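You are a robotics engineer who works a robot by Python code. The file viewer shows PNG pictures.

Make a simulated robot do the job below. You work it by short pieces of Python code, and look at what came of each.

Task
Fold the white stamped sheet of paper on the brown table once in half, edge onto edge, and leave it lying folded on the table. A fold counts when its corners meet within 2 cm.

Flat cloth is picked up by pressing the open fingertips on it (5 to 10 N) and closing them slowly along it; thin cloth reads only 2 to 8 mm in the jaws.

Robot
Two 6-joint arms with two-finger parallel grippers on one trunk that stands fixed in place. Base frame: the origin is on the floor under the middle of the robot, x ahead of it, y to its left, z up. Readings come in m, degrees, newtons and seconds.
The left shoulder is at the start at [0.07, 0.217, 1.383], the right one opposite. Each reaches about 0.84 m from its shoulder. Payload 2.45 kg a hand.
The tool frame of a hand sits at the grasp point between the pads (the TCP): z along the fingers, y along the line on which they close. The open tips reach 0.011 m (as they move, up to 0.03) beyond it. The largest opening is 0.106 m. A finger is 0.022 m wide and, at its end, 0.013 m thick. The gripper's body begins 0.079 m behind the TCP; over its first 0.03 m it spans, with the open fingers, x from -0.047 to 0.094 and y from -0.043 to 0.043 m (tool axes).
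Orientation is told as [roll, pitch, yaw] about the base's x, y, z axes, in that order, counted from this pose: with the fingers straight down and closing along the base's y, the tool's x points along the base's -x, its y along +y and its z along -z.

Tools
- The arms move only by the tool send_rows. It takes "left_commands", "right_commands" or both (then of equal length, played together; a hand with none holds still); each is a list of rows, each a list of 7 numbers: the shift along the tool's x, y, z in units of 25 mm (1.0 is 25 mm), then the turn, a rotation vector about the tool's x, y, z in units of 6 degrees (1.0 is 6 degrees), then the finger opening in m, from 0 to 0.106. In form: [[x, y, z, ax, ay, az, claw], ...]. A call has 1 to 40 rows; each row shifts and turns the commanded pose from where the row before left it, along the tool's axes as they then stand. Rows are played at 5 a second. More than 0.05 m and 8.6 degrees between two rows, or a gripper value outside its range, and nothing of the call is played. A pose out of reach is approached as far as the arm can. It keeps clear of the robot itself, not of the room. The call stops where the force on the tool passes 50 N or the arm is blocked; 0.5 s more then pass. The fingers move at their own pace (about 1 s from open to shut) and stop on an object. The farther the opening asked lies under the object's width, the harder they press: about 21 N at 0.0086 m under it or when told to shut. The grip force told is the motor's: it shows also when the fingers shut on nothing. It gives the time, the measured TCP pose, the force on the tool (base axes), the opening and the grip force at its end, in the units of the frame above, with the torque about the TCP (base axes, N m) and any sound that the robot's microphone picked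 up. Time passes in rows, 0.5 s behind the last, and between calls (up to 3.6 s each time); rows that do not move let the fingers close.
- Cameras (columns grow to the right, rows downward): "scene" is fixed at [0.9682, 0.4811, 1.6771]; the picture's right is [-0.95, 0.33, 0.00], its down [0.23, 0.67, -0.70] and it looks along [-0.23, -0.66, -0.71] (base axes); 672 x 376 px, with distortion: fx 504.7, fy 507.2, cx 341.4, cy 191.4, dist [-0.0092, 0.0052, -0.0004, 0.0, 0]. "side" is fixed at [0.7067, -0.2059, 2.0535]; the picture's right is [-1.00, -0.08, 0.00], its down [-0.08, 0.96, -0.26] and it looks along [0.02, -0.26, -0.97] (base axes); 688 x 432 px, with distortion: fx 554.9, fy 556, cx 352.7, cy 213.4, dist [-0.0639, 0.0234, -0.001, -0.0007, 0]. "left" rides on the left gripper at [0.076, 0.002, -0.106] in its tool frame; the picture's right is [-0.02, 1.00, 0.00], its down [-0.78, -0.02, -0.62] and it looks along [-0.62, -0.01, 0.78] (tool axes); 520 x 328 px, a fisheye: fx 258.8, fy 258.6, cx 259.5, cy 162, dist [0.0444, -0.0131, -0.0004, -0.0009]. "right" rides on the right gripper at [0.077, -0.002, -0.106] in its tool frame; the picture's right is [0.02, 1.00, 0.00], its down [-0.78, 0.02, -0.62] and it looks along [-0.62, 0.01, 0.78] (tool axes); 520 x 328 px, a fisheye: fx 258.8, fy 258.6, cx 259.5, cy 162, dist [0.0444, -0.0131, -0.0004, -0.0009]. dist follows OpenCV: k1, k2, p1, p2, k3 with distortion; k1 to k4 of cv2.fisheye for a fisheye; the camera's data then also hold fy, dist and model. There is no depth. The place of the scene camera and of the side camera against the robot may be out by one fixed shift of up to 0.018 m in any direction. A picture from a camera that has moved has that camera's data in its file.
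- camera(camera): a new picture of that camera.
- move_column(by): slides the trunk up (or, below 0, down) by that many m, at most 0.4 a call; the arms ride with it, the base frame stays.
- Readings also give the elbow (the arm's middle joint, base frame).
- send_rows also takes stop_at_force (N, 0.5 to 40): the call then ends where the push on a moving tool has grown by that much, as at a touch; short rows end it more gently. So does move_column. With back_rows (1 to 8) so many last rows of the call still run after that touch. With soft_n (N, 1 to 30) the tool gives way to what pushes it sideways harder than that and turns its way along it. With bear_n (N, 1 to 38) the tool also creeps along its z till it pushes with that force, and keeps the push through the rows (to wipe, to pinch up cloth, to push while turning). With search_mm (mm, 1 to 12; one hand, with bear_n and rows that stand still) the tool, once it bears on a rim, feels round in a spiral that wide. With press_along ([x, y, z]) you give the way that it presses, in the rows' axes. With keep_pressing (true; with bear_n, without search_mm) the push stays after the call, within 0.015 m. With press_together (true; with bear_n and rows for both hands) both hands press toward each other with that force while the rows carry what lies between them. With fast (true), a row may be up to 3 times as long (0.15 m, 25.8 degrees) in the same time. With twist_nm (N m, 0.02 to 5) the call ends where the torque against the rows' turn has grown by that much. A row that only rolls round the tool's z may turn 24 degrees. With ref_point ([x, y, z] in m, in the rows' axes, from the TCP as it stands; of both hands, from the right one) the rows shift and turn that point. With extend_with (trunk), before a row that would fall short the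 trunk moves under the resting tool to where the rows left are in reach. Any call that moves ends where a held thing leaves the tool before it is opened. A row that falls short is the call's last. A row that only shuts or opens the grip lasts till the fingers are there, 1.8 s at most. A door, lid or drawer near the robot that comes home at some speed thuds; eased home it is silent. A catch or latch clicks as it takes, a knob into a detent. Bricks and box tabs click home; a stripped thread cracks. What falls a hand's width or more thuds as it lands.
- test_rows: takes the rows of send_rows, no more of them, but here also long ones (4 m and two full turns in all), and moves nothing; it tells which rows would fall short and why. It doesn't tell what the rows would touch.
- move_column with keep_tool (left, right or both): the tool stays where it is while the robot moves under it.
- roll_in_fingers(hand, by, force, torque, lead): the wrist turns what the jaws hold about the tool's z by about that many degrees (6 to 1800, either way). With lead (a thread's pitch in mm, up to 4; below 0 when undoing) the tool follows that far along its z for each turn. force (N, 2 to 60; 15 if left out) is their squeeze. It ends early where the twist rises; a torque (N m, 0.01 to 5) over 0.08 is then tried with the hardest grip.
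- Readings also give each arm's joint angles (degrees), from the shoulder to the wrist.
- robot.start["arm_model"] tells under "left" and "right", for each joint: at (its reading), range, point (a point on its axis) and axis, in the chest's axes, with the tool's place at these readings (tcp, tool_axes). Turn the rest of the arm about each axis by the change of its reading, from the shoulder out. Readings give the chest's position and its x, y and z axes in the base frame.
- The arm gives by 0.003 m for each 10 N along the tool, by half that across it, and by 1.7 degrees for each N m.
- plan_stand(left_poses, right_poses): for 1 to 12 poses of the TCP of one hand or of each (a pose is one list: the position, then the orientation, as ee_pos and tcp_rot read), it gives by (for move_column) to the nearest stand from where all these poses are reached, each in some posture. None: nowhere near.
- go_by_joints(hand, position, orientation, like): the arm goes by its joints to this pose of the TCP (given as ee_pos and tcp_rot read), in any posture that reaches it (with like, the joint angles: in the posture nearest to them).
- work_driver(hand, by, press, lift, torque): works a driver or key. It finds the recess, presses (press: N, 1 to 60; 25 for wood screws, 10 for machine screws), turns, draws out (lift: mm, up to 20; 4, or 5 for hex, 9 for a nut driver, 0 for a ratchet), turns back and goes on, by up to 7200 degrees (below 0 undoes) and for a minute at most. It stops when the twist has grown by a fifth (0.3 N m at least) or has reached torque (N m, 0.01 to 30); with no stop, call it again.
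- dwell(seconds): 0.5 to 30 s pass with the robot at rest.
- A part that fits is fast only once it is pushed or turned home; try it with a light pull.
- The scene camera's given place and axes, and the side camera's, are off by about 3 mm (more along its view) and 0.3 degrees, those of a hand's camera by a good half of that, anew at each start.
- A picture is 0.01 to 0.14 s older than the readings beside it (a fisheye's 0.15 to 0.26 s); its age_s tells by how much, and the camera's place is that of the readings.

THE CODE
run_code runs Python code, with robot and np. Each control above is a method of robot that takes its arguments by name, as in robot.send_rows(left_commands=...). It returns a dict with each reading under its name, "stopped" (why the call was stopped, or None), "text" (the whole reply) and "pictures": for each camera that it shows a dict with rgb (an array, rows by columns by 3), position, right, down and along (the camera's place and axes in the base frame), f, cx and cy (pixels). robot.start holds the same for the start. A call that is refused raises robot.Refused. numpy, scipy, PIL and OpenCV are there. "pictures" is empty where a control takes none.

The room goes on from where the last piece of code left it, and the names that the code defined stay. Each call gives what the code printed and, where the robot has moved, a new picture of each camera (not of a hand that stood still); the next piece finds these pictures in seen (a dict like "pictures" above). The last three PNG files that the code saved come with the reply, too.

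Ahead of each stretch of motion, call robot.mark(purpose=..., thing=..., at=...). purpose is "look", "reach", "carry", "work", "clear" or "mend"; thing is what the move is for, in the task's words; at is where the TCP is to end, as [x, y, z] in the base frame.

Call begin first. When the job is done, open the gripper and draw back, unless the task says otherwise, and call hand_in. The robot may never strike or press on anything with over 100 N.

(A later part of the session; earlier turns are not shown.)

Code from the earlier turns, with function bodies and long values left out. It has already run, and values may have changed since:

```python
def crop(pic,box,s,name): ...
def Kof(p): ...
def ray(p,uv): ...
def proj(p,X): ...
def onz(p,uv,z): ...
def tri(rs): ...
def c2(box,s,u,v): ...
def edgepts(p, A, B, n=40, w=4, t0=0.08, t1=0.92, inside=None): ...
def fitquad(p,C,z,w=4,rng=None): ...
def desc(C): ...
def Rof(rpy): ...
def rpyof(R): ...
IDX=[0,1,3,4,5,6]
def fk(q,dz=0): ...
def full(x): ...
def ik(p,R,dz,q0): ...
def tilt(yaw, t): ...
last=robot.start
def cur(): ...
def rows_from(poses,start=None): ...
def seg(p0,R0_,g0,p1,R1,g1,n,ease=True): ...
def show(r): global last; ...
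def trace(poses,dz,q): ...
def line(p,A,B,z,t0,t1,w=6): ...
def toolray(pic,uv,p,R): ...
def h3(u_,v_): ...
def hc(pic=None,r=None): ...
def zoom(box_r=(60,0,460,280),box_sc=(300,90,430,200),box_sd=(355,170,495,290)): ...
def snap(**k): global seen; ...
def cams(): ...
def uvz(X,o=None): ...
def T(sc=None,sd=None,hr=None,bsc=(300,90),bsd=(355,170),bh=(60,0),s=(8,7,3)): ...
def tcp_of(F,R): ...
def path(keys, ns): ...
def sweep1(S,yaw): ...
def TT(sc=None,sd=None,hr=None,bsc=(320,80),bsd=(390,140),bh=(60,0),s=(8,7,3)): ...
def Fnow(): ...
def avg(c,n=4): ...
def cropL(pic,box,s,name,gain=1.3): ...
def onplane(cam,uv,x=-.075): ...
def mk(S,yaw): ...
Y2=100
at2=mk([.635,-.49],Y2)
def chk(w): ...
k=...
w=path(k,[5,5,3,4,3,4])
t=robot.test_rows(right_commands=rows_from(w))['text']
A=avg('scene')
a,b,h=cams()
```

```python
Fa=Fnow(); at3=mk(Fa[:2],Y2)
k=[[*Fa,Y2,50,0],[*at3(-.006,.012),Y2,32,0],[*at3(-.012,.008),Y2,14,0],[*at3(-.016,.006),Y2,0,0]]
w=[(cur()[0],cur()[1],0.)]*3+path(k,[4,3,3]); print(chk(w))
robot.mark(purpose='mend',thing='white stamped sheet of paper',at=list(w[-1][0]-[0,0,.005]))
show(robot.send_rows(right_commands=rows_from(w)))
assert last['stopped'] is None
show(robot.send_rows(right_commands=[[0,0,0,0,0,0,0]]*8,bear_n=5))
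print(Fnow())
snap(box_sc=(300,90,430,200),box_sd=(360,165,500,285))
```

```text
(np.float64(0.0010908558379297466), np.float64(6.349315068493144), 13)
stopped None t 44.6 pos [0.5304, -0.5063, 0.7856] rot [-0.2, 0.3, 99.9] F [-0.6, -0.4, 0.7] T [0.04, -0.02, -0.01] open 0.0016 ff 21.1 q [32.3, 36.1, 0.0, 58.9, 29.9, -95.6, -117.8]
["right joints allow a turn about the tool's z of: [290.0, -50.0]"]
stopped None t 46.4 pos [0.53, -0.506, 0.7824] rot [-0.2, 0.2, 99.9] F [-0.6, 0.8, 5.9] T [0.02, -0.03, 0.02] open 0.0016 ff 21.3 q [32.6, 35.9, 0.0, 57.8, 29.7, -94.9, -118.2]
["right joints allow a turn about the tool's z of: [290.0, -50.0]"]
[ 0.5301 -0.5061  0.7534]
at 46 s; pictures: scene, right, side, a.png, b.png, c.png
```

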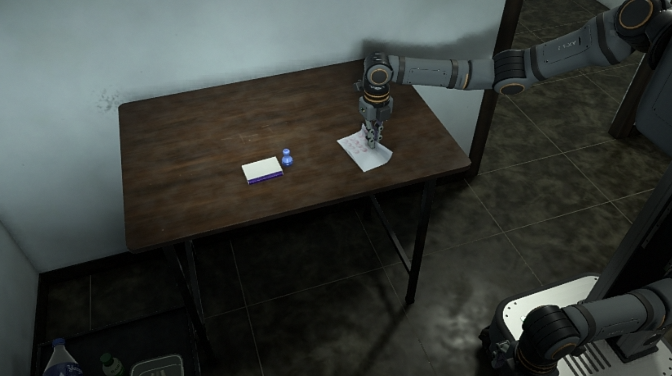

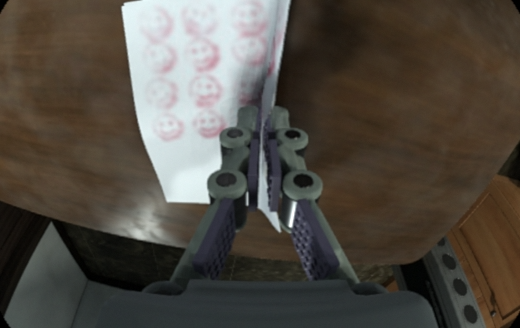

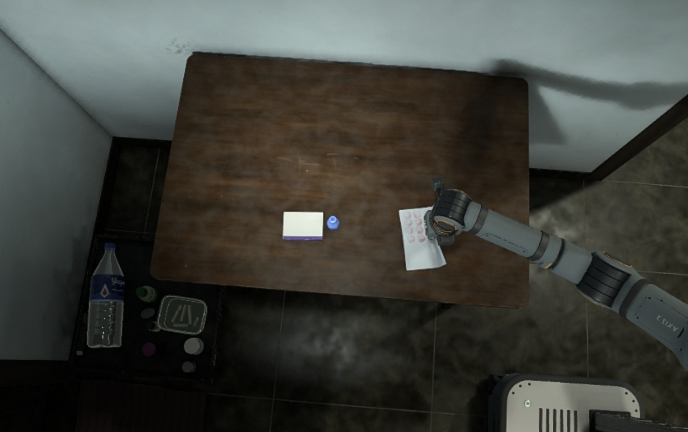

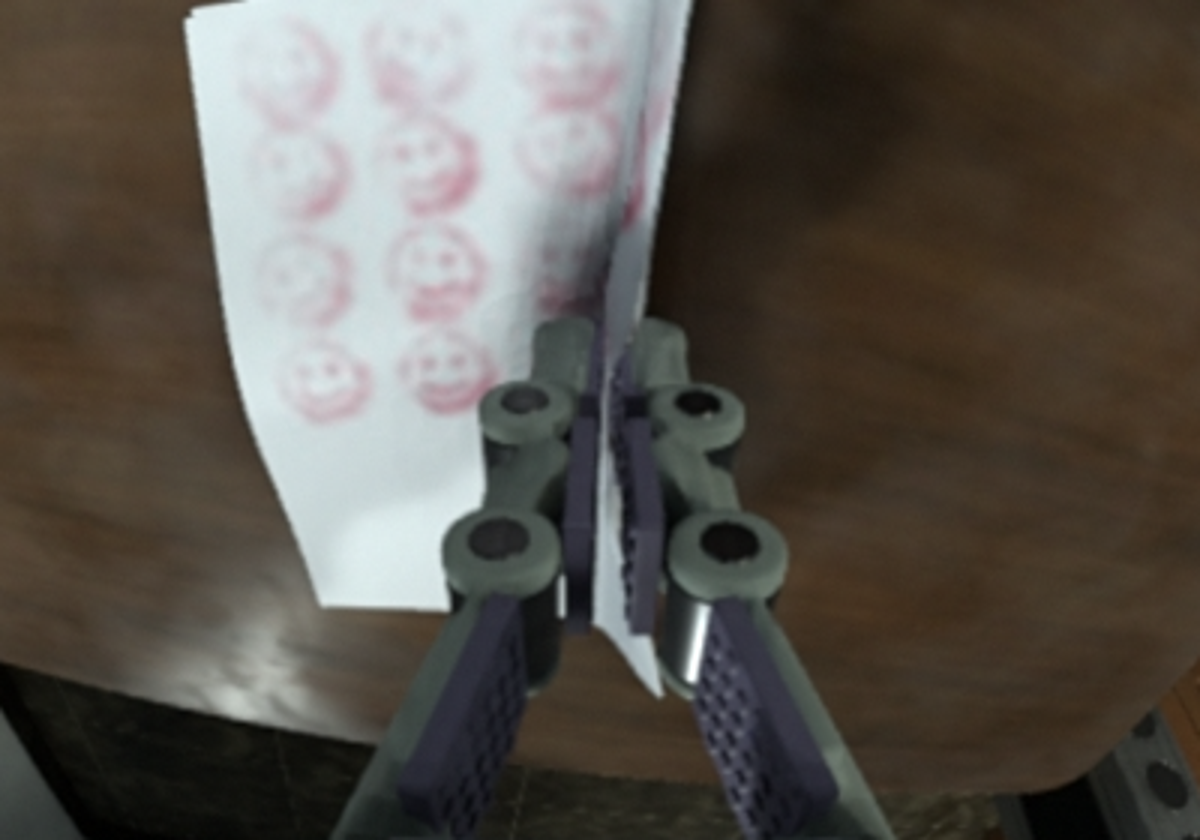

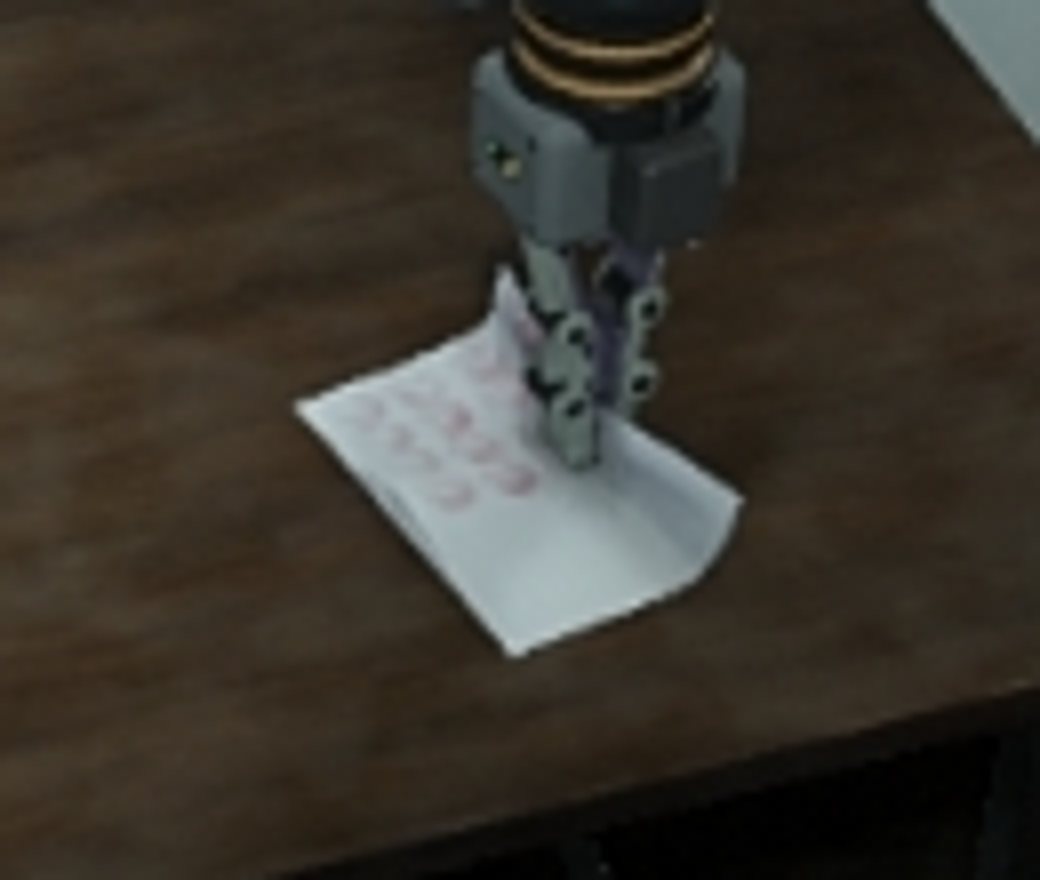

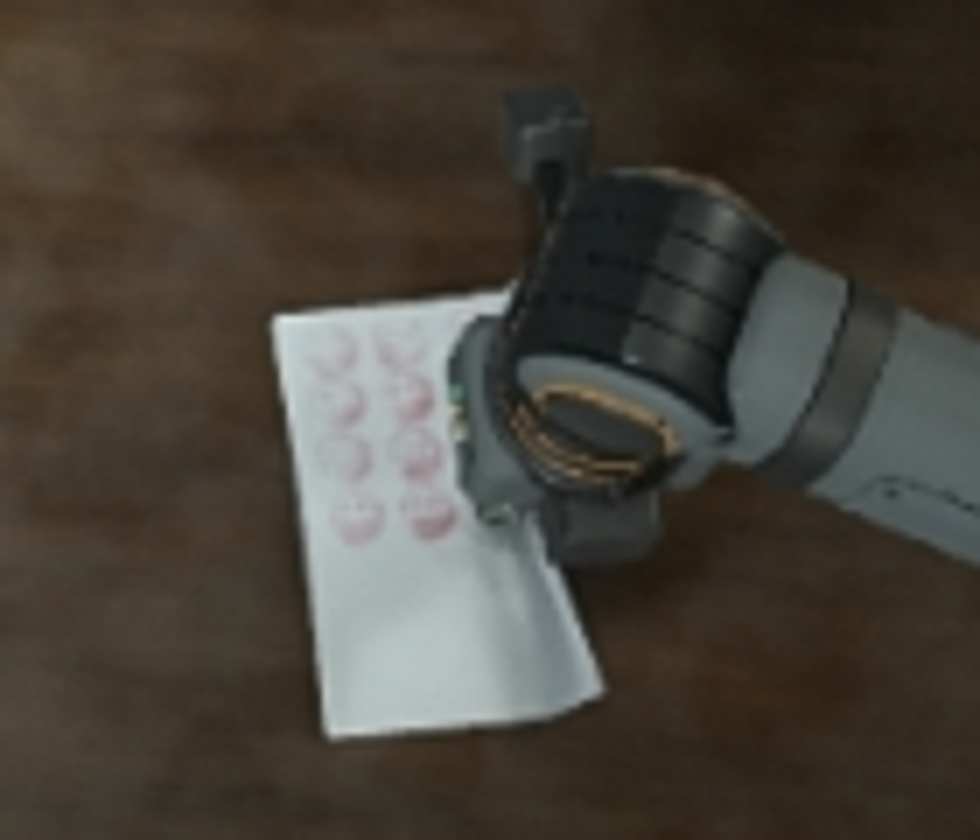

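```python
p,R=cur()
k=[[*Fnow(),Y2,0,0],[.53,-.51,.80,Y2+2,0,0],[.52,-.52,.838,108,0,0]]
w=path(k,[4,4]); print(chk(w))
robot.mark(purpose='mend',thing='white stamped sheet of paper',at=list(w[-1][0]))
show(robot.send_rows(right_commands=rows_from(w)))
snap(box_sc=(315,75,445,185),box_sd=(380,155,520,275))
```

```text
(np.float64(0.012489736912810656), np.float64(1.921874999999997), 8)
stopped None t 48.5 pos [0.5218, -0.5196, 0.8656] rot [0.0, -0.1, 108.0] F [-0.1, -0.6, 1.0] T [0.01, -0.01, -0.02] open 0.0016 ff 20.9 q [34.0, 42.3, 0.0, 67.4, 35.5, -106.0, -123.6]
["right joints allow a turn about the tool's z of: [290.0, -40.0]"]
at 48 s; pictures: scene, right, side, a.png, b.png, c.png
```

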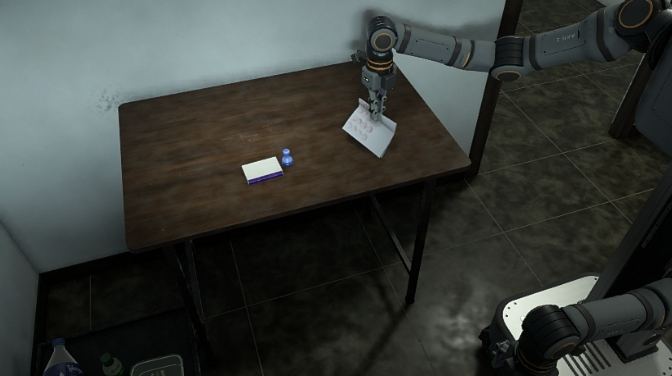

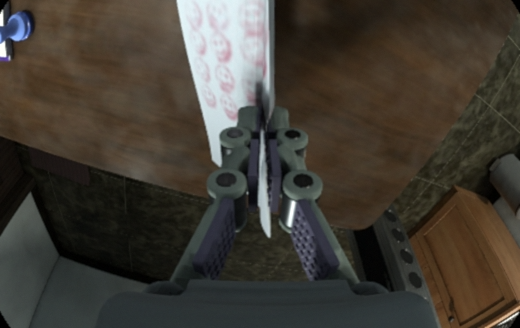

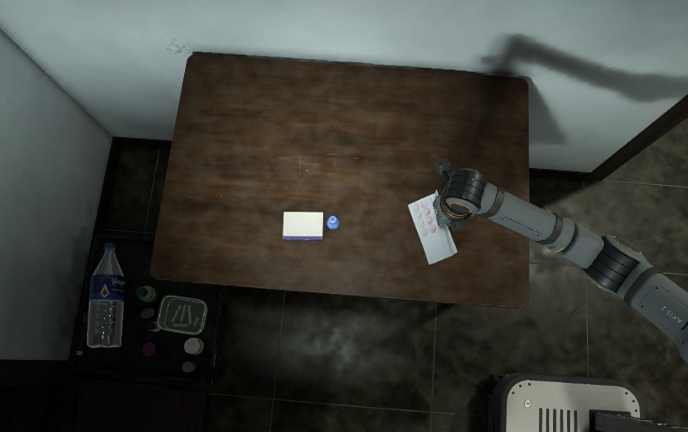

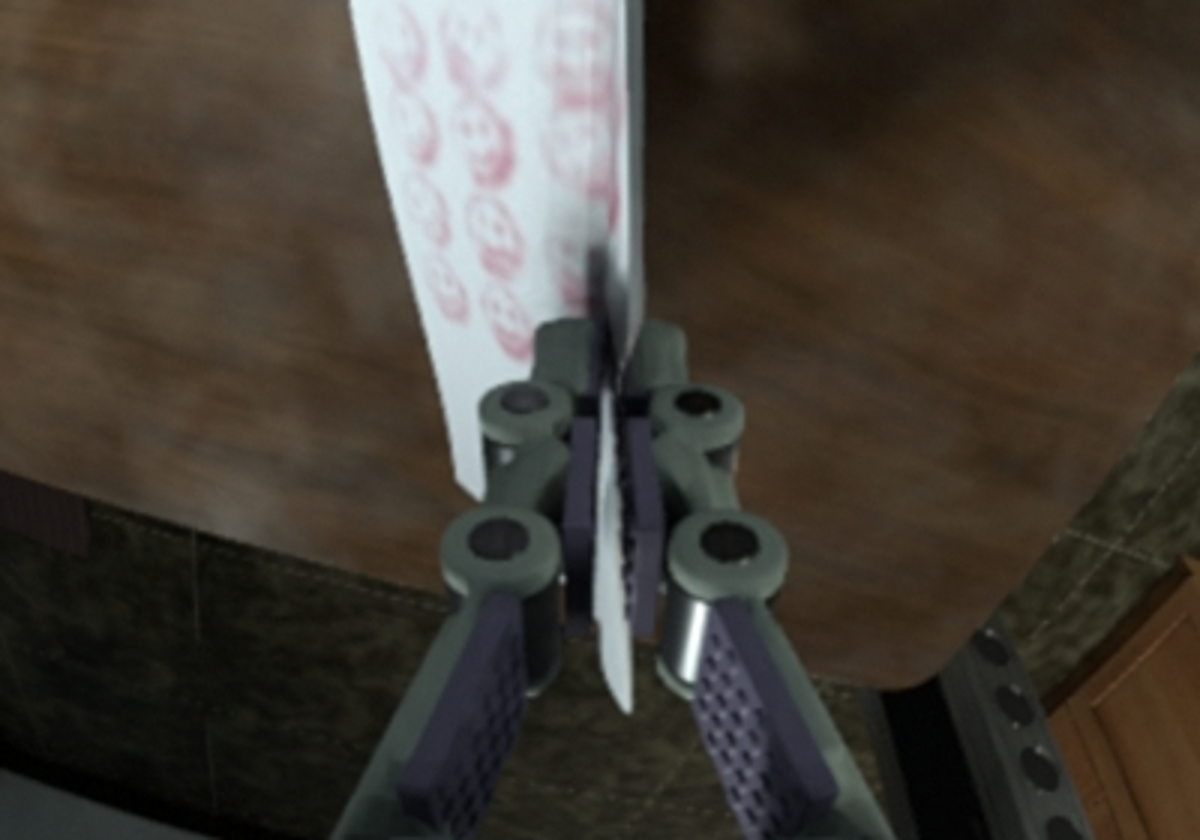

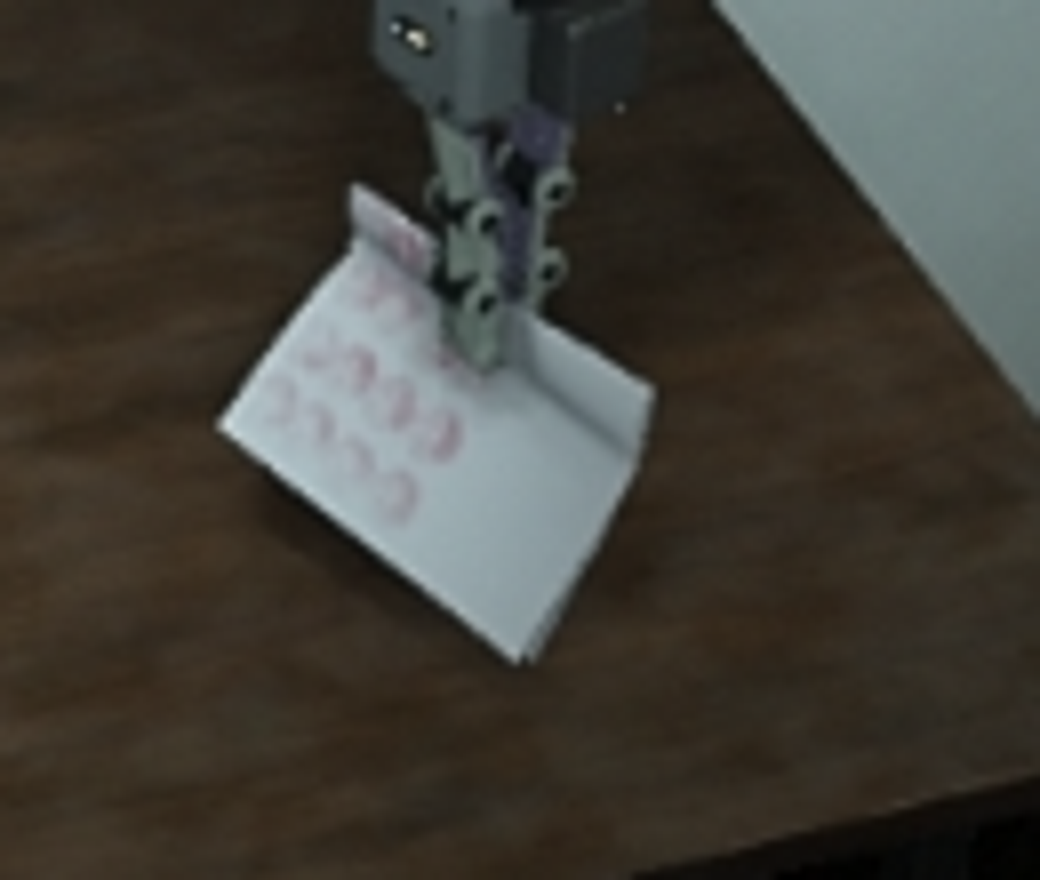

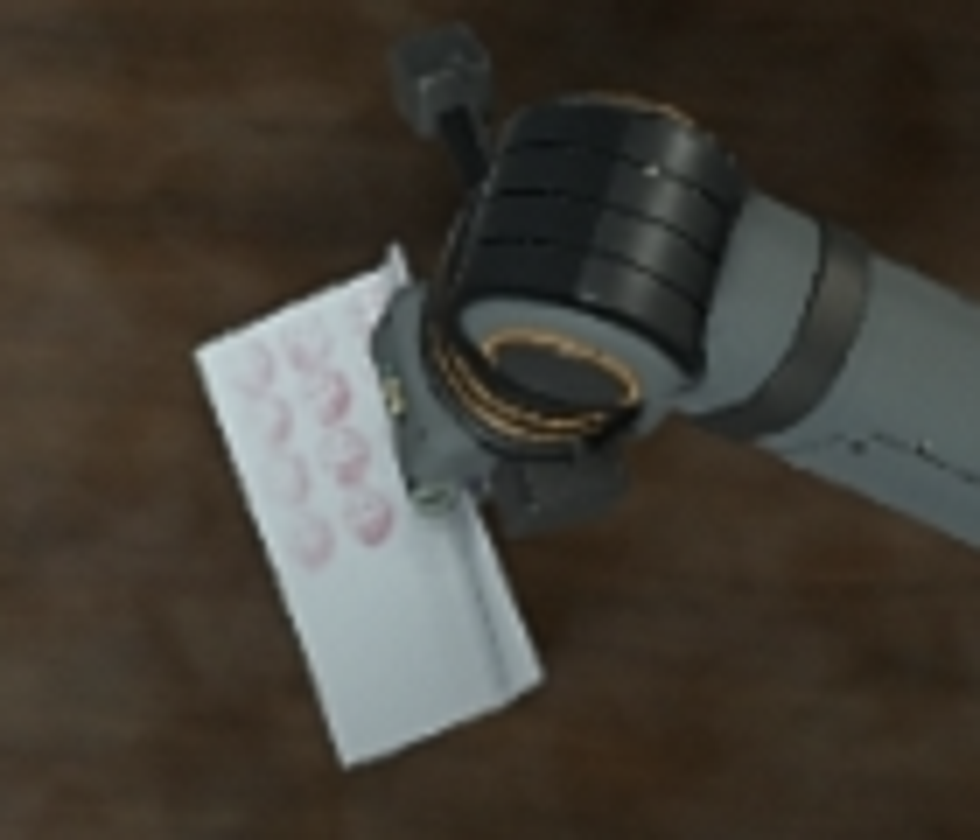

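```python
from scipy.optimize import minimize
def sim(kink,spring,Lg=.07,n=8,kl=None):
    h=.105/n; k=Lg**3/h   # energies in units of weight per length
    ik_=n//4; kl=kink if kl is None else kl
    def shape(x):
        z0=x[0]*.01; a=x[1:n+1]; b=x[n+1:]
        lo_=np.c_[np.r_[0,np.cumsum(np.cos(a))*h],z0+np.r_[0,np.cumsum(np.sin(a))*h]]
        up=np.c_[np.r_[0,np.cumsum(np.cos(b))*h],z0+np.r_[0,np.cumsum(np.sin(b))*h]]
        return a,b,lo_,up
    wts=np.r_[.5,np.ones(n-1),.5]*h
    def E(x):
        a,b,l,t=shape(x); da=np.diff(a); db=np.diff(b); da[ik_-1]+=np.radians(kl); db[ik_-1]+=np.radians(kink)
        return 1e3*(.5*k*(da@da+db@db+(b[0]-a[0]-np.radians(spring))**2)+wts@l[:,1]+wts@t[:,1])
    cons=[dict(type='ineq',fun=lambda x:shape(x)[2][:,1]*100),dict(type='ineq',fun=lambda x:(shape(x)[3][1:,1]-shape(x)[2][1:,1])*100)]
    r=minimize(E,np.r_[0.1,np.zeros(n),np.ones(n)*.2],constraints=cons,method='SLSQP',options=dict(maxiter=400))
    a,b,l,t=shape(r.x); return round(np.linalg.norm(l[-1]-t[-1])*1000,1),round(t[:,1].max()*1000,1)
for sp in (10,25,38,45):
    print('springback',sp,[(kk,*sim(kk,sp)) for kk in (-40,-20,0,10,20,30,45)])
print('far inner',TT((517,664),(345,769),(456,481),bsc=(315,75),bsd=(380,155)))
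print('far outer',TT((217,428),(194,353),None,bsc=(315,75),bsd=(380,155)))
print('apex in',TT((655,389),(545,678),(628,712),bsc=(315,75),bsd=(380,155)))
print('apex out',TT((353,183),(395,242),None,bsc=(315,75),bsd=(380,155)))
a,b,h=cams(); print('near inner',onplane(a,c2((315,75),8,533,661)),'kink',onplane(a,c2((315,75),8,637,465)),onplane(a,c2((315,75),8,355,245),.073))
```

```text
springback 10 [(-40, np.float64(1.0), np.float64(17.5)), (-20, np.float64(0.4), np.float64(9.5)), (0, np.float64(0.0), np.float64(1.2)), (10, np.float64(0.2), np.float64(3.0)), (20, np.float64(0.5), np.float64(5.7)), (30, np.float64(0.9), np.float64(8.7)), (45, np.float64(1.6), np.float64(13.3))]
springback 25 [(-40, np.float64(3.4), np.float64(18.9)), (-20, np.float64(1.6), np.float64(11.3)), (0, np.float64(0.2), np.float64(5.1)), (10, np.float64(1.0), np.float64(6.4)), (20, np.float64(1.7), np.float64(8.5)), (30, np.float64(2.6), np.float64(11.3)), (45, np.float64(4.1), np.float64(15.5))]
springback 38 [(-40, np.float64(5.8), np.float64(21.0)), (-20, np.float64(2.6), np.float64(13.5)), (0, np.float64(0.6), np.float64(8.7)), (10, np.float64(2.0), np.float64(9.4)), (20, np.float64(3.2), np.float64(11.1)), (30, np.float64(4.4), np.float64(13.6)), (45, np.float64(6.6), np.float64(17.5))]
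springback 45 [(-40, np.float64(7.0), np.float64(22.1)), (-20, np.float64(3.1), np.float64(14.9)), (0, np.float64(4.1), np.float64(11.6)), (10, np.float64(4.5), np.float64(11.8)), (20, np.float64(4.3), np.float64(12.7)), (30, np.float64(5.6), np.float64(14.8)), (45, np.float64(8.1), np.float64(18.5))]
far inner (array([ 0.5428, -0.4327,  0.775 ]), 'tool', array([-76. , -46.9,  61.7]), 'ang', np.float64(37.2), array([0.7, 0.8, 0.6]))
far outer (array([ 0.6013, -0.5684,  0.7863]), 'tool', array([ 71.2, -60.6,  50.2]), 'ang', np.float64(50.3), array([0.2, 0.2]))
apex in (array([ 0.4932, -0.4502,  0.8633]), 'tool', array([-74.9,   5.8, -26.6]), 'ang', np.float64(-167.8), array([0.6, 0.5, 0.5]))
apex out (array([ 0.5455, -0.588 ,  0.8626]), 'tool', array([ 72.4,  -1.5, -26.1]), 'ang', np.float64(176.8), array([0.2, 0.2]))
near inner [-75.  -39.1  66.1] kink [-75.    0.6   2.6] [73.   0.5  0.6]
at 48 s; pictures: none, as the robot has not moved
```

```python
F0=Fnow()
def lay(S,yaw,tf=-30,zf=.009):
    at=mk(S,yaw)
    k=[[*F0,108,0,0],[*(.5*(F0[:2]+S)),.842,(108+yaw)/2+6,-22,0],[*at(0,.087),yaw,-47,0],[*at(.012,.076),yaw,-48,0],[*at(.043,.060),yaw,-48,0],[*at(.068,.038),yaw,-47,0],[*at(.088,.017),yaw,-44,0],[*at(.098,zf),yaw,tf,0]]
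    return path(k,[5,5,3,4,3,3,4]),at
for yaw in (135,141):
  for S in ([.475,-.555],[.46,-.56],[.45,-.575],[.44,-.59],[.46,-.59]):
    w,at=lay(np.array(S),yaw)
    w2=w+path([[*at(.098,.009),yaw,-30,0],[*at(.098,.014),yaw,-52,0]],[3])
    qq=np.array(last['right_joint angles']); E=[];Q=[]
    for a_,B,g in w2:
        qq,e=ik(a_,B,-.2,qq); E.append(e);Q.append(qq[IDX])
    Q=np.array(Q); print(yaw,S,round(max(E),3),int(np.argmax(E)),Q.min(0).round(0),Q.max(0).round(0),np.round(chk(w2),3))
    print('   ',robot.test_rows(right_commands=rows_from(w2))['text'][:160])
```

```text
135 [0.475, -0.555] 0.246 29 [  39.   11.   11.  -36. -115. -161.] [  64.   39.   62.   28.  -89. -132.] [ 0.011  7.333 30.   ]
    right hand would fall short: row 18, 19, 20, 21, 22, 29, 30 (row 18: the arm is stretched; short by 0.009 m and 0.0 degrees; the last pose is in reach with the 
135 [0.46, -0.56] 0.193 29 [  38.   12.   11.  -36. -115. -162.] [  63.   39.   63.   28.  -92. -131.] [ 0.011  7.333 30.   ]
    right hand would fall short: row 6, 20, 21, 22, 29, 30 (row 6: joint 5 at its end (1 is at the shoulder); short by 0.007 m and 6.0 degrees; the last pose is in 
135 [0.45, -0.575] 0.169 29 [  38.   13.    2.  -36. -115. -163.] [  67.   40.   63.   29.  -87. -131.] [ 0.011  7.333 30.   ]
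    right hand would fall short: row 6, 20, 21, 22, 29, 30 (row 6: joint 5 at its end (1 is at the shoulder); short by 0.005 m and 3.0 degrees; no clear posture rea
135 [0.44, -0.59] 0.148 29 [  38.   15.    2.  -36. -115. -164.] [  67.   40.   63.   29.  -87. -132.] [ 0.012  7.333 30.   ]
    right hand would fall short: row 22, 29, 30 (row 22: the arm is stretched; short by 0.011 m and 1.0 degrees; the last pose is in reach with the trunk moved by -
135 [0.46, -0.59] 0.221 29 [  38.   14.   11.  -36. -113. -163.] [  63.   40.   62.   28.  -88. -132.] [ 0.011  7.333 30.   ]
    right hand would fall short: row 18, 19, 20, 21, 22, 29, 30 (row 18: the arm is stretched; short by 0.01 m and 0.0 degrees; the last pose is in reach with the t
141 [0.475, -0.555] 0.144 29 [  38.   10.    2.  -39. -115. -167.] [  68.   39.   62.   28.  -87. -132.] [ 0.011  7.333 30.   ]
    right hand would fall short: row 22, 29, 30 (row 22: the arm is stretched; short by 0.007 m and 1.0 degrees; the last pose is in reach with the trunk moved by -
141 [0.46, -0.56] 0.092 29 [  38.   10.   11.  -39. -115. -167.] [  61.   39.   63.   28.  -94. -132.] [ 0.011  7.333 30.   ]
    right hand would fall short: row 6, 30 (row 6: joint 5 at its end (1 is at the shoulder); short by 0.006 m and 5.0 degrees; the last pose is in reach with the t
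141 [0.45, -0.575] 0.067 29 [  37.   12.   11.  -39. -115. -168.] [  59.   40.   63.   29.  -94. -132.] [ 0.011  7.333 30.   ]
    right hand would fall short: row 6, 30 (row 6: joint 5 at its end (1 is at the shoulder); short by 0.005 m and 3.0 degrees; the last pose is in reach with the t
141 [0.44, -0.59] 0.043 29 [  35.   13.   11.  -38. -115. -168.] [  58.   40.   63.   29.  -94. -132.] [ 0.012  7.333 30.   ]
    every row is in reach
141 [0.46, -0.59] 0.117 29 [  38.   13.    2.  -38. -113. -168.] [  67.   40.   62.   28.  -86. -132.] [ 0.011  7.333 30.   ]
    right hand would fall short: row 29, 30 (row 29: the arm is stretched; short by 0.002 m and 4.0 degrees; the last pose is in reach with the trunk moved by -0.1
at 48 s; pictures: scene, side
```

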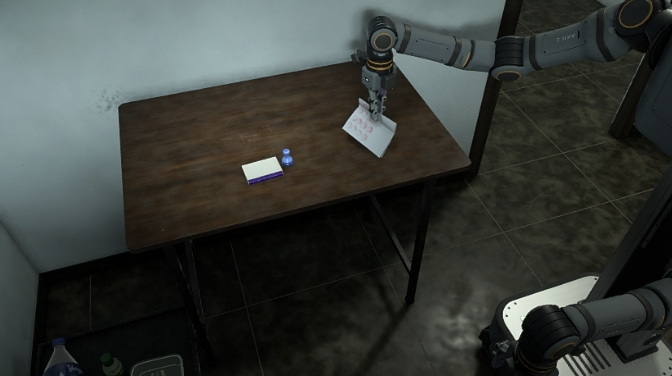

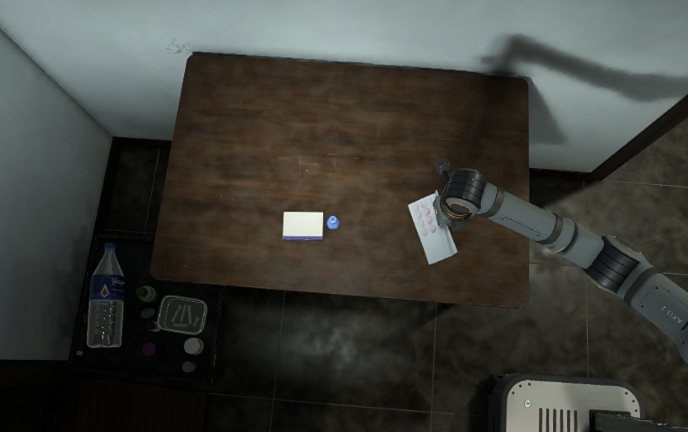

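```python
Y3=141
def lay(S,yaw,tf=-30,zf=.009):
    at=mk(S,yaw)
    k=[[*F0,108,0,0],[*(.5*(F0[:2]+S)+[.012,-.012]),.841,(108+yaw)/2+6,-22,0],[*at(0,.086),yaw,-47,0],[*at(.012,.076),yaw,-48,0],[*at(.043,.060),yaw,-48,0],[*at(.068,.038),yaw,-47,0],[*at(.086,.018),yaw,-43,0],[*at(.096,zf),yaw,tf,0]]
    return path(k,[5,5,3,4,3,3,4]),at
w,at4=lay(np.array([.435,-.592]),Y3)
qq=np.array(last['right_joint angles']); E=[]
for a_,B,g in w:
    qq,e=ik(a_,B,-.2,qq); E.append(round(e,2))
print(E,qq.round(0),chk(w))
t=robot.test_rows(right_commands=rows_from(w))['text']; print(t)
assert t.startswith('every')
robot.mark(purpose='work',thing='white stamped sheet of paper',at=list(w[-1][0]))
show(robot.send_rows(right_commands=rows_from(w)))
print(Fnow())
snap(box_sc=(320,80,450,190),box_sd=(400,150,540,270))
```

```text
[np.float64(0.0), np.float64(0.0), np.float64(0.0), np.float64(0.0), np.float64(0.0), np.float64(0.0), np.float64(0.0), np.float64(0.0), np.float64(0.0), np.float64(0.0), np.float64(0.0), np.float64(0.0), np.float64(0.0), np.float64(0.0), np.float64(0.0), np.float64(0.0), np.float64(0.0), np.float64(0.0), np.float64(0.0), np.float64(0.0), np.float64(0.0), np.float64(0.0), np.float64(0.0), np.float64(0.0), np.float64(0.0), np.float64(0.0), np.float64(0.0)] [  38.   23.    0.   52.  -10. -104. -159.] (np.float64(0.014054740836966187), np.float64(6.987517601730705), 27)
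every row is in reach
stopped None t 54.4 pos [0.503, -0.5082, 0.783] rot [30.2, -0.1, 141.1] F [0.7, -0.6, -0.2] T [-0.03, 0.04, -0.01] open 0.0016 ff 21.2 q [36.8, 23.7, 0.0, 54.1, -9.2, -105.1, -159.1]
["right joints allow a turn about the tool's z of: [330.0, -10.0]"]
[ 0.4938 -0.5195  0.7579]
at 54 s; pictures: scene, right, side, a.png, b.png, c.png
```

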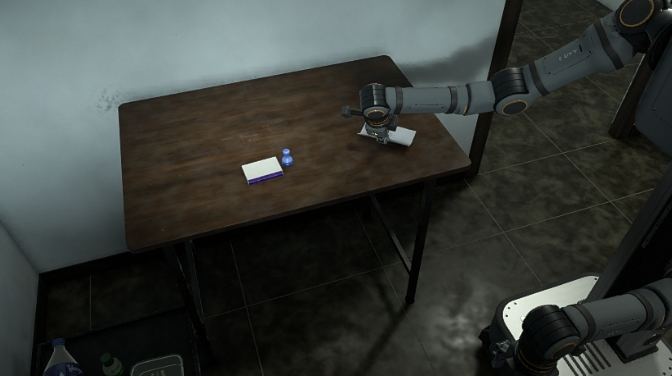

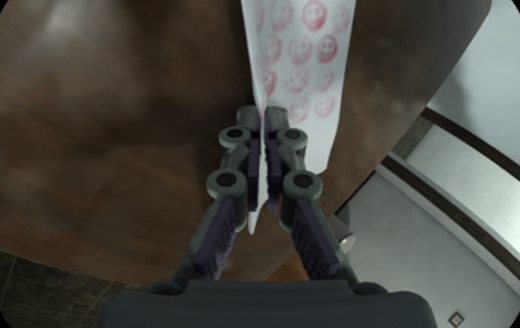

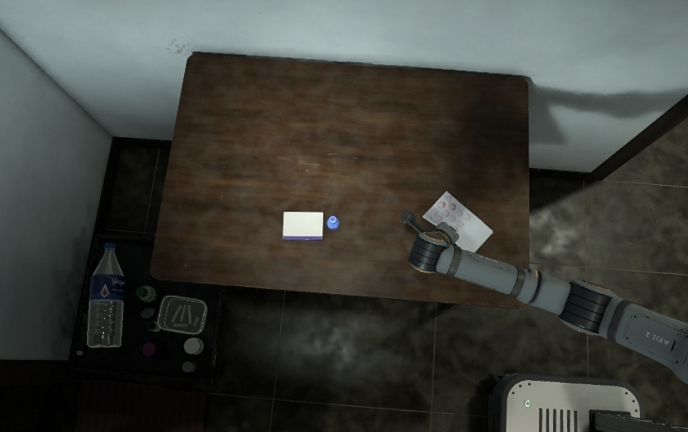

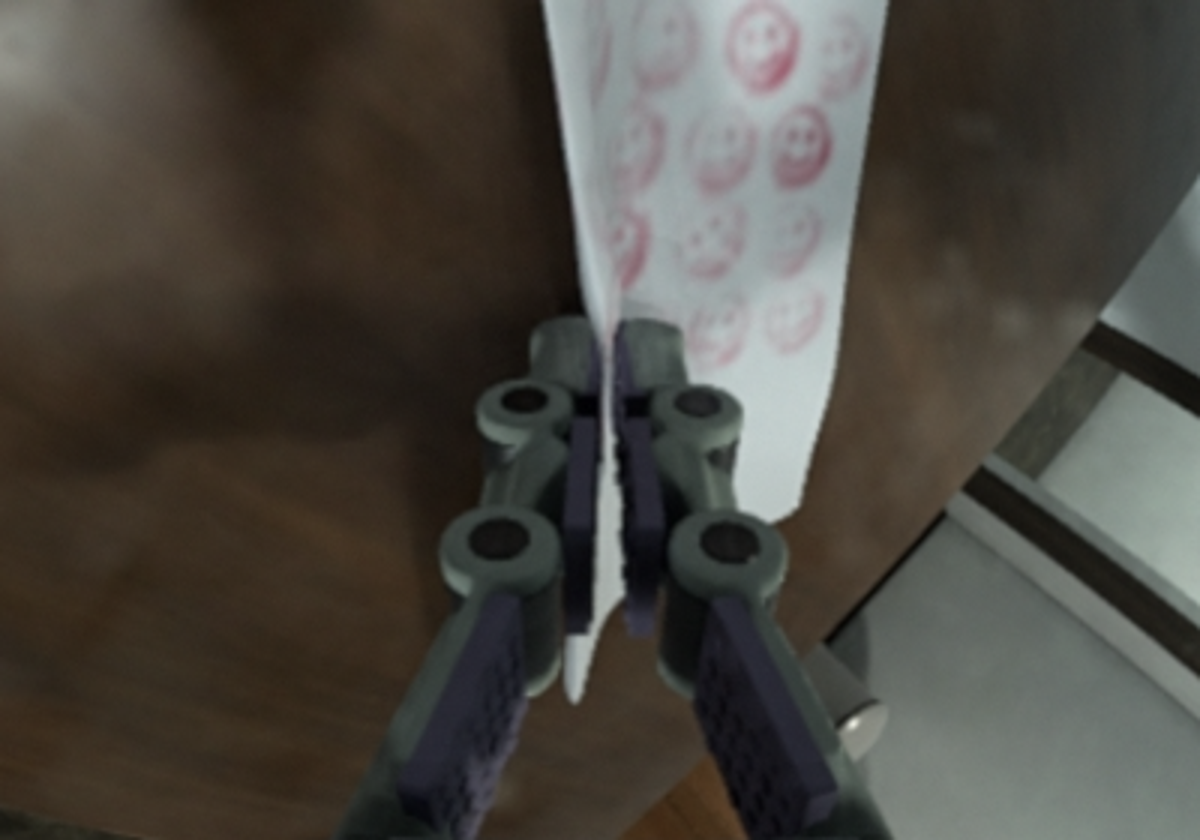

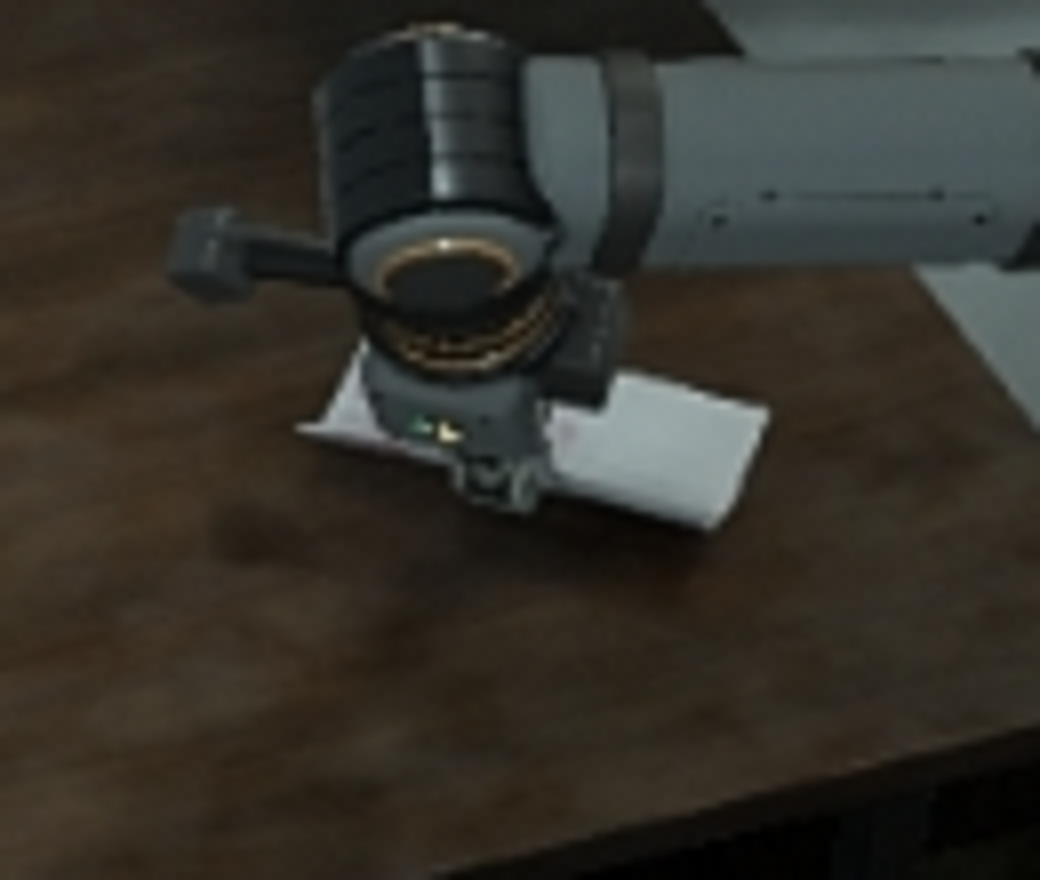

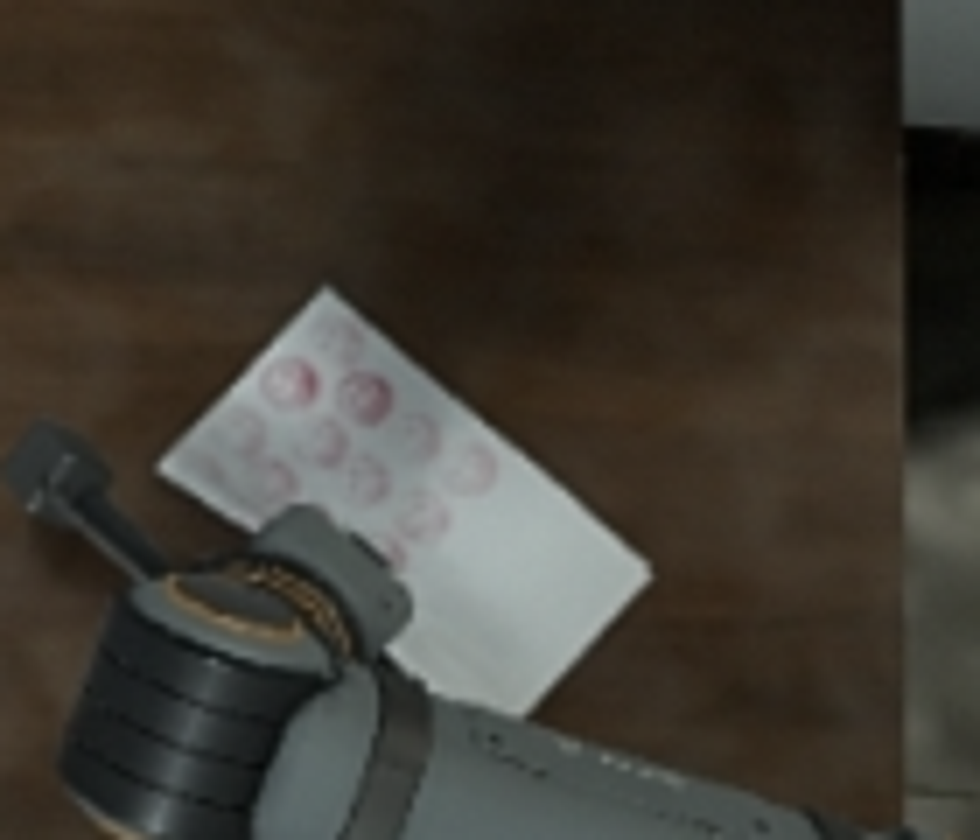

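```python
w=path([[*Fnow(),Y3,-30,0],[*at4(.08,.04),Y3,-38,0],[*at4(.065,.07),Y3,-45,0]],[4,4])
t=robot.test_rows(right_commands=rows_from(w))['text']; print(t,chk(w))
assert t.startswith('every')
robot.mark(purpose='look',thing='white stamped sheet of paper',at=list(w[-1][0]))
show(robot.send_rows(right_commands=rows_from(w)))
print(Fnow())
snap(box_sc=(320,80,450,190),box_sd=(400,150,540,270))
```

```text
every row is in reach (np.float64(0.008067310161013077), np.float64(2.0338541666666705), 8)
stopped None t 56.5 pos [0.49, -0.524, 0.8404] rot [44.8, 0.4, 141.2] F [-0.2, -0.5, -0.7] T [0.01, -0.06, 0.02] open 0.0016 ff 20.9 q [39.2, 21.9, 0.0, 55.6, -26.4, -112.9, -164.8]
["right joints allow a turn about the tool's z of: [330.0, 0.0]"]
[ 0.4773 -0.54    0.8198]
at 56 s; pictures: scene, right, side, a.png, b.png, c.png
```

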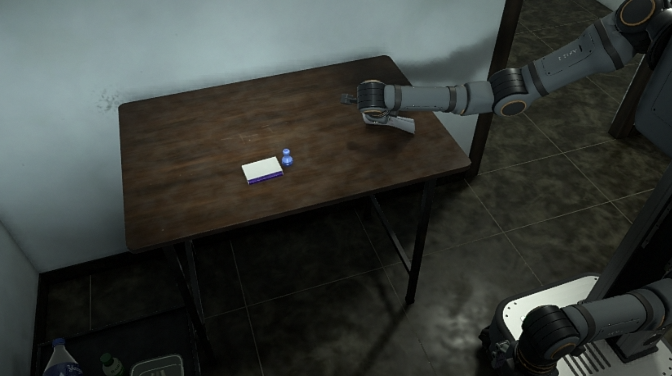

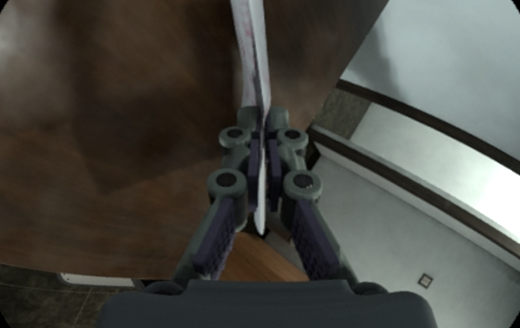

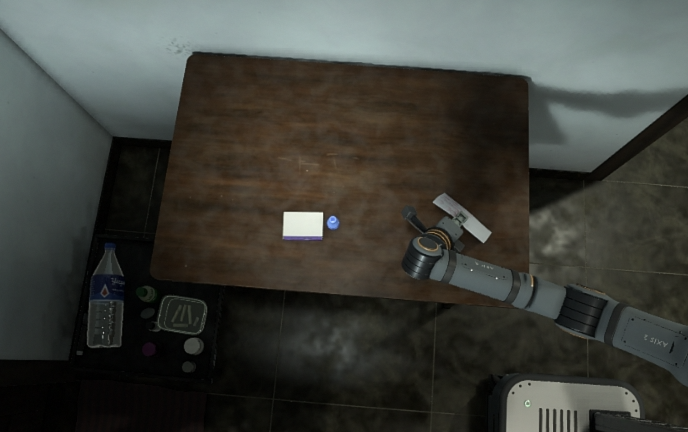

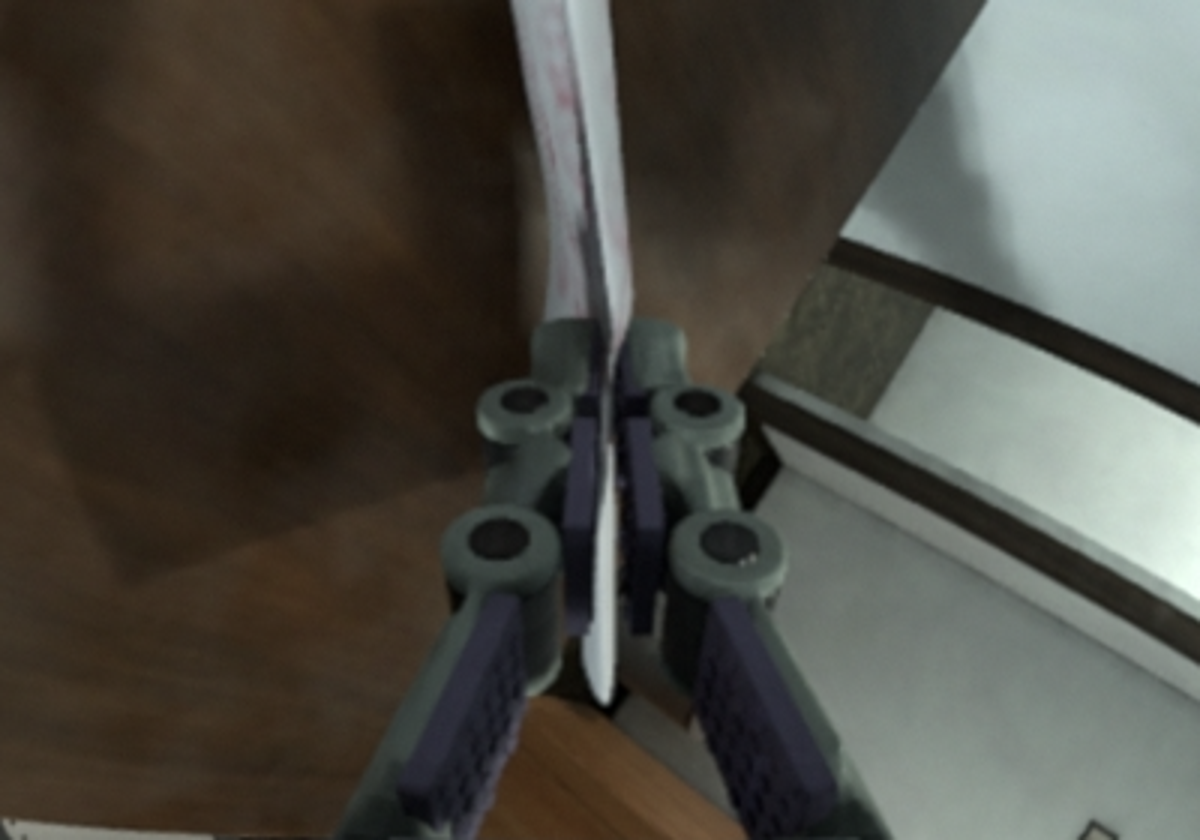

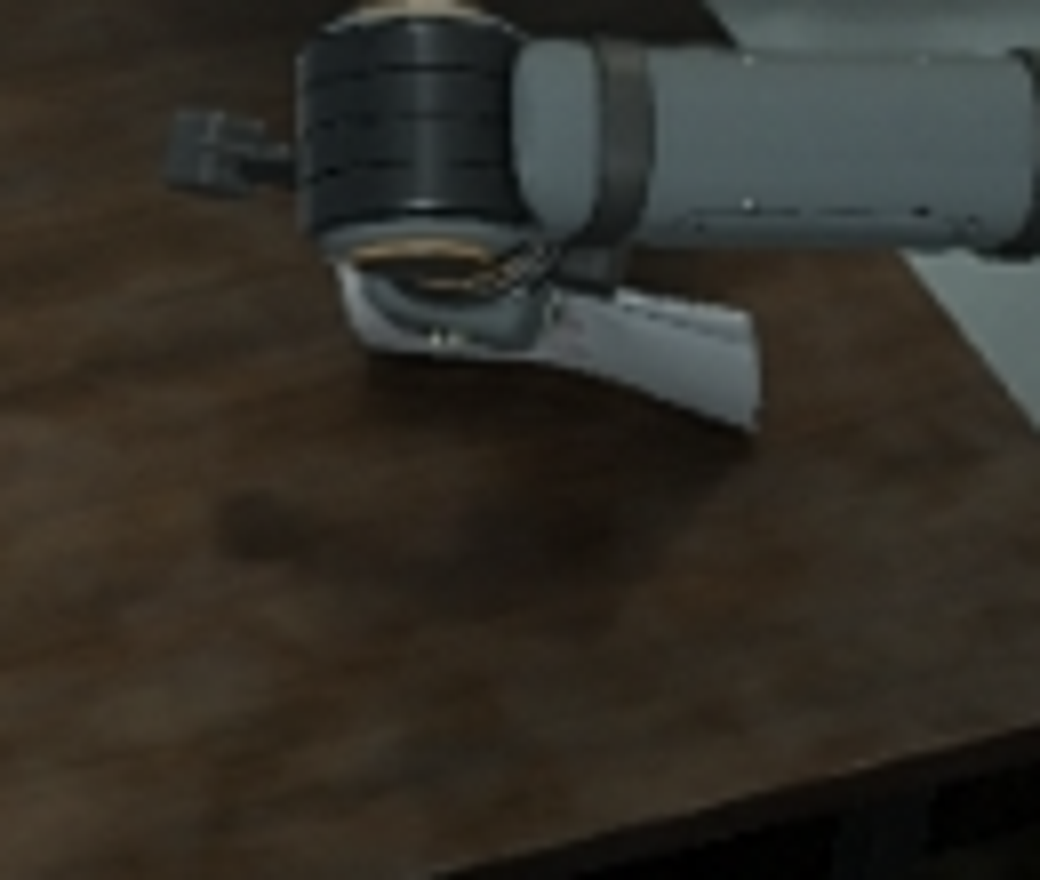

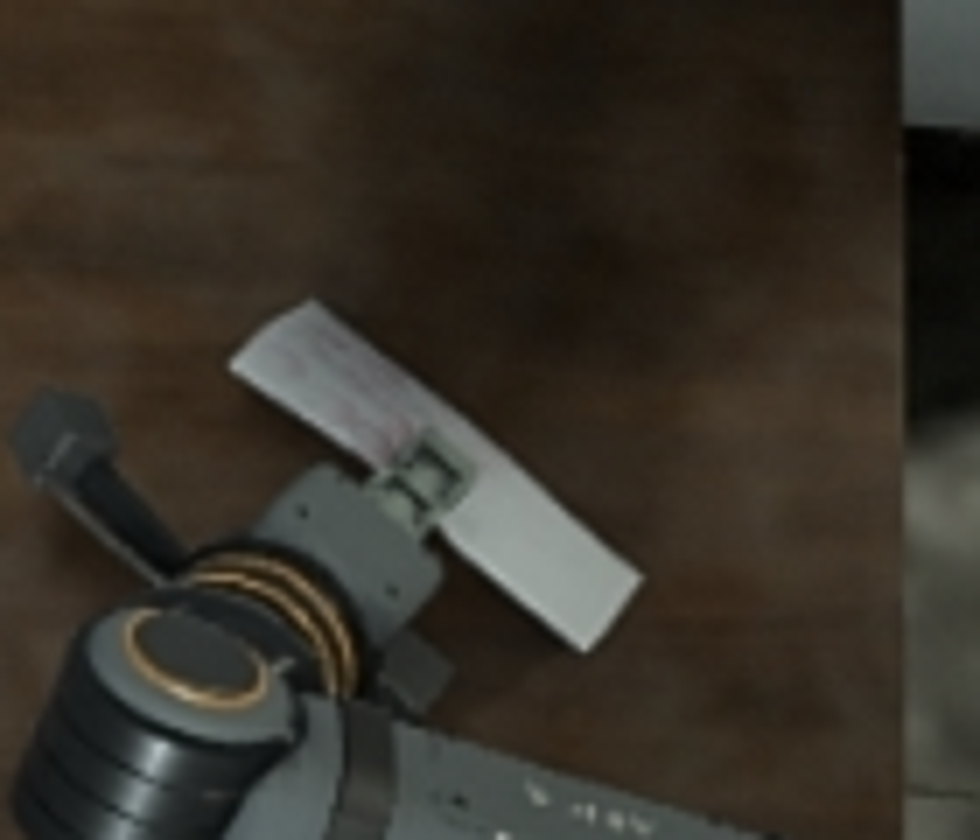

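```python
kw=dict(bsc=(320,80),bsd=(400,150))
print('inner',TT((757,432),(644,577),None,**kw))
print('outer',TT((370,350),(312,299),None,**kw))
print('apex in',TT((750,313),(585,653),(606,706),**kw))
a,b,h=cams()
print('edge mid',onplane(a,c2((320,80),8,560,362),0.),onplane(h,c2((60,0),3,548,290),0.))
for uv in [(512,0),(530,100),(548,220),(546,310)]:
    o,d=ray(h,c2((60,0),3,*uv)); p,R=cur(); o=R.T@(o-Fnow()); d=R.T@d; print(uv,((o+d*(.075-o[2])/d[2])*1000).round(1))
```

```text
inner (array([ 0.3912, -0.531 ,  0.7403]), 'tool', array([-73.3, -22.4,  89.1]), 'ang', np.float64(14.1), array([0.9, 0.9]))
outer (array([ 0.5085, -0.621 ,  0.741 ]), 'tool', array([ 74.5, -25. ,  87. ]), 'ang', np.float64(16.0), array([0.6, 0.6]))
apex in (array([ 0.4313, -0.4792,  0.8388]), 'tool', array([-73.8,   0.6, -26.9]), 'ang', np.float64(-178.8), array([2.1, 1. , 1.5]))
edge mid [  0.  -16.3  66.5] [  0.  -16.1  38.2]
(512, 0) [ 65.3 -26.8  75. ]
(530, 100) [ 38.8 -22.6  75. ]
(548, 220) [  5.  -18.1  75. ]
(546, 310) [-23. -19.  75.]
at 56 s; pictures: none, as the robot has not moved
```

```python
k=[[*Fnow(),Y3,-45,0],[*at4(.08,.04),Y3,-42,0],[*at4(.09,.017),Y3,-36,0],[*at4(.099,.0085),Y3,-18,0],[*at4(.099,.0085),Y3,-18,0],[*at4(.095,.014),Y3,-46,0]]
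w=path(k,[4,3,4,2,6])
pe,Re,_=w[-1]
for g in (.008,.016,.024,.032): w.append((pe+Re[:,1]*(g-.002)/2,Re,g))
t=robot.test_rows(right_commands=rows_from(w))['text']; print(t,chk(w))
assert t.startswith('every')
robot.mark(purpose='work',thing='white stamped sheet of paper',at=list(w[-1][0]))
show(robot.send_rows(right_commands=rows_from(w)))
print(Fnow())
snap(box_sc=(320,80,450,190),box_sd=(400,150,540,270))
```

```text
every row is in reach (np.float64(0.008587216558444589), np.float64(7.74537037037036), 23)
stopped None t 61.6 pos [0.4998, -0.512, 0.7954] rot [46.2, -0.3, 140.7] F [1.3, 0.0, -1.2] T [-0.01, -0.03, -0.03] open 0.0315 ff 0.1 q [44.0, 18.0, 0.0, 40.2, -29.3, -105.1, -158.7]
["right joints allow a turn about the tool's z of: [330.0, -10.0]"]
[ 0.4865 -0.5281  0.7753]
at 62 s; pictures: scene, right, side, a.png, b.png, c.png
```

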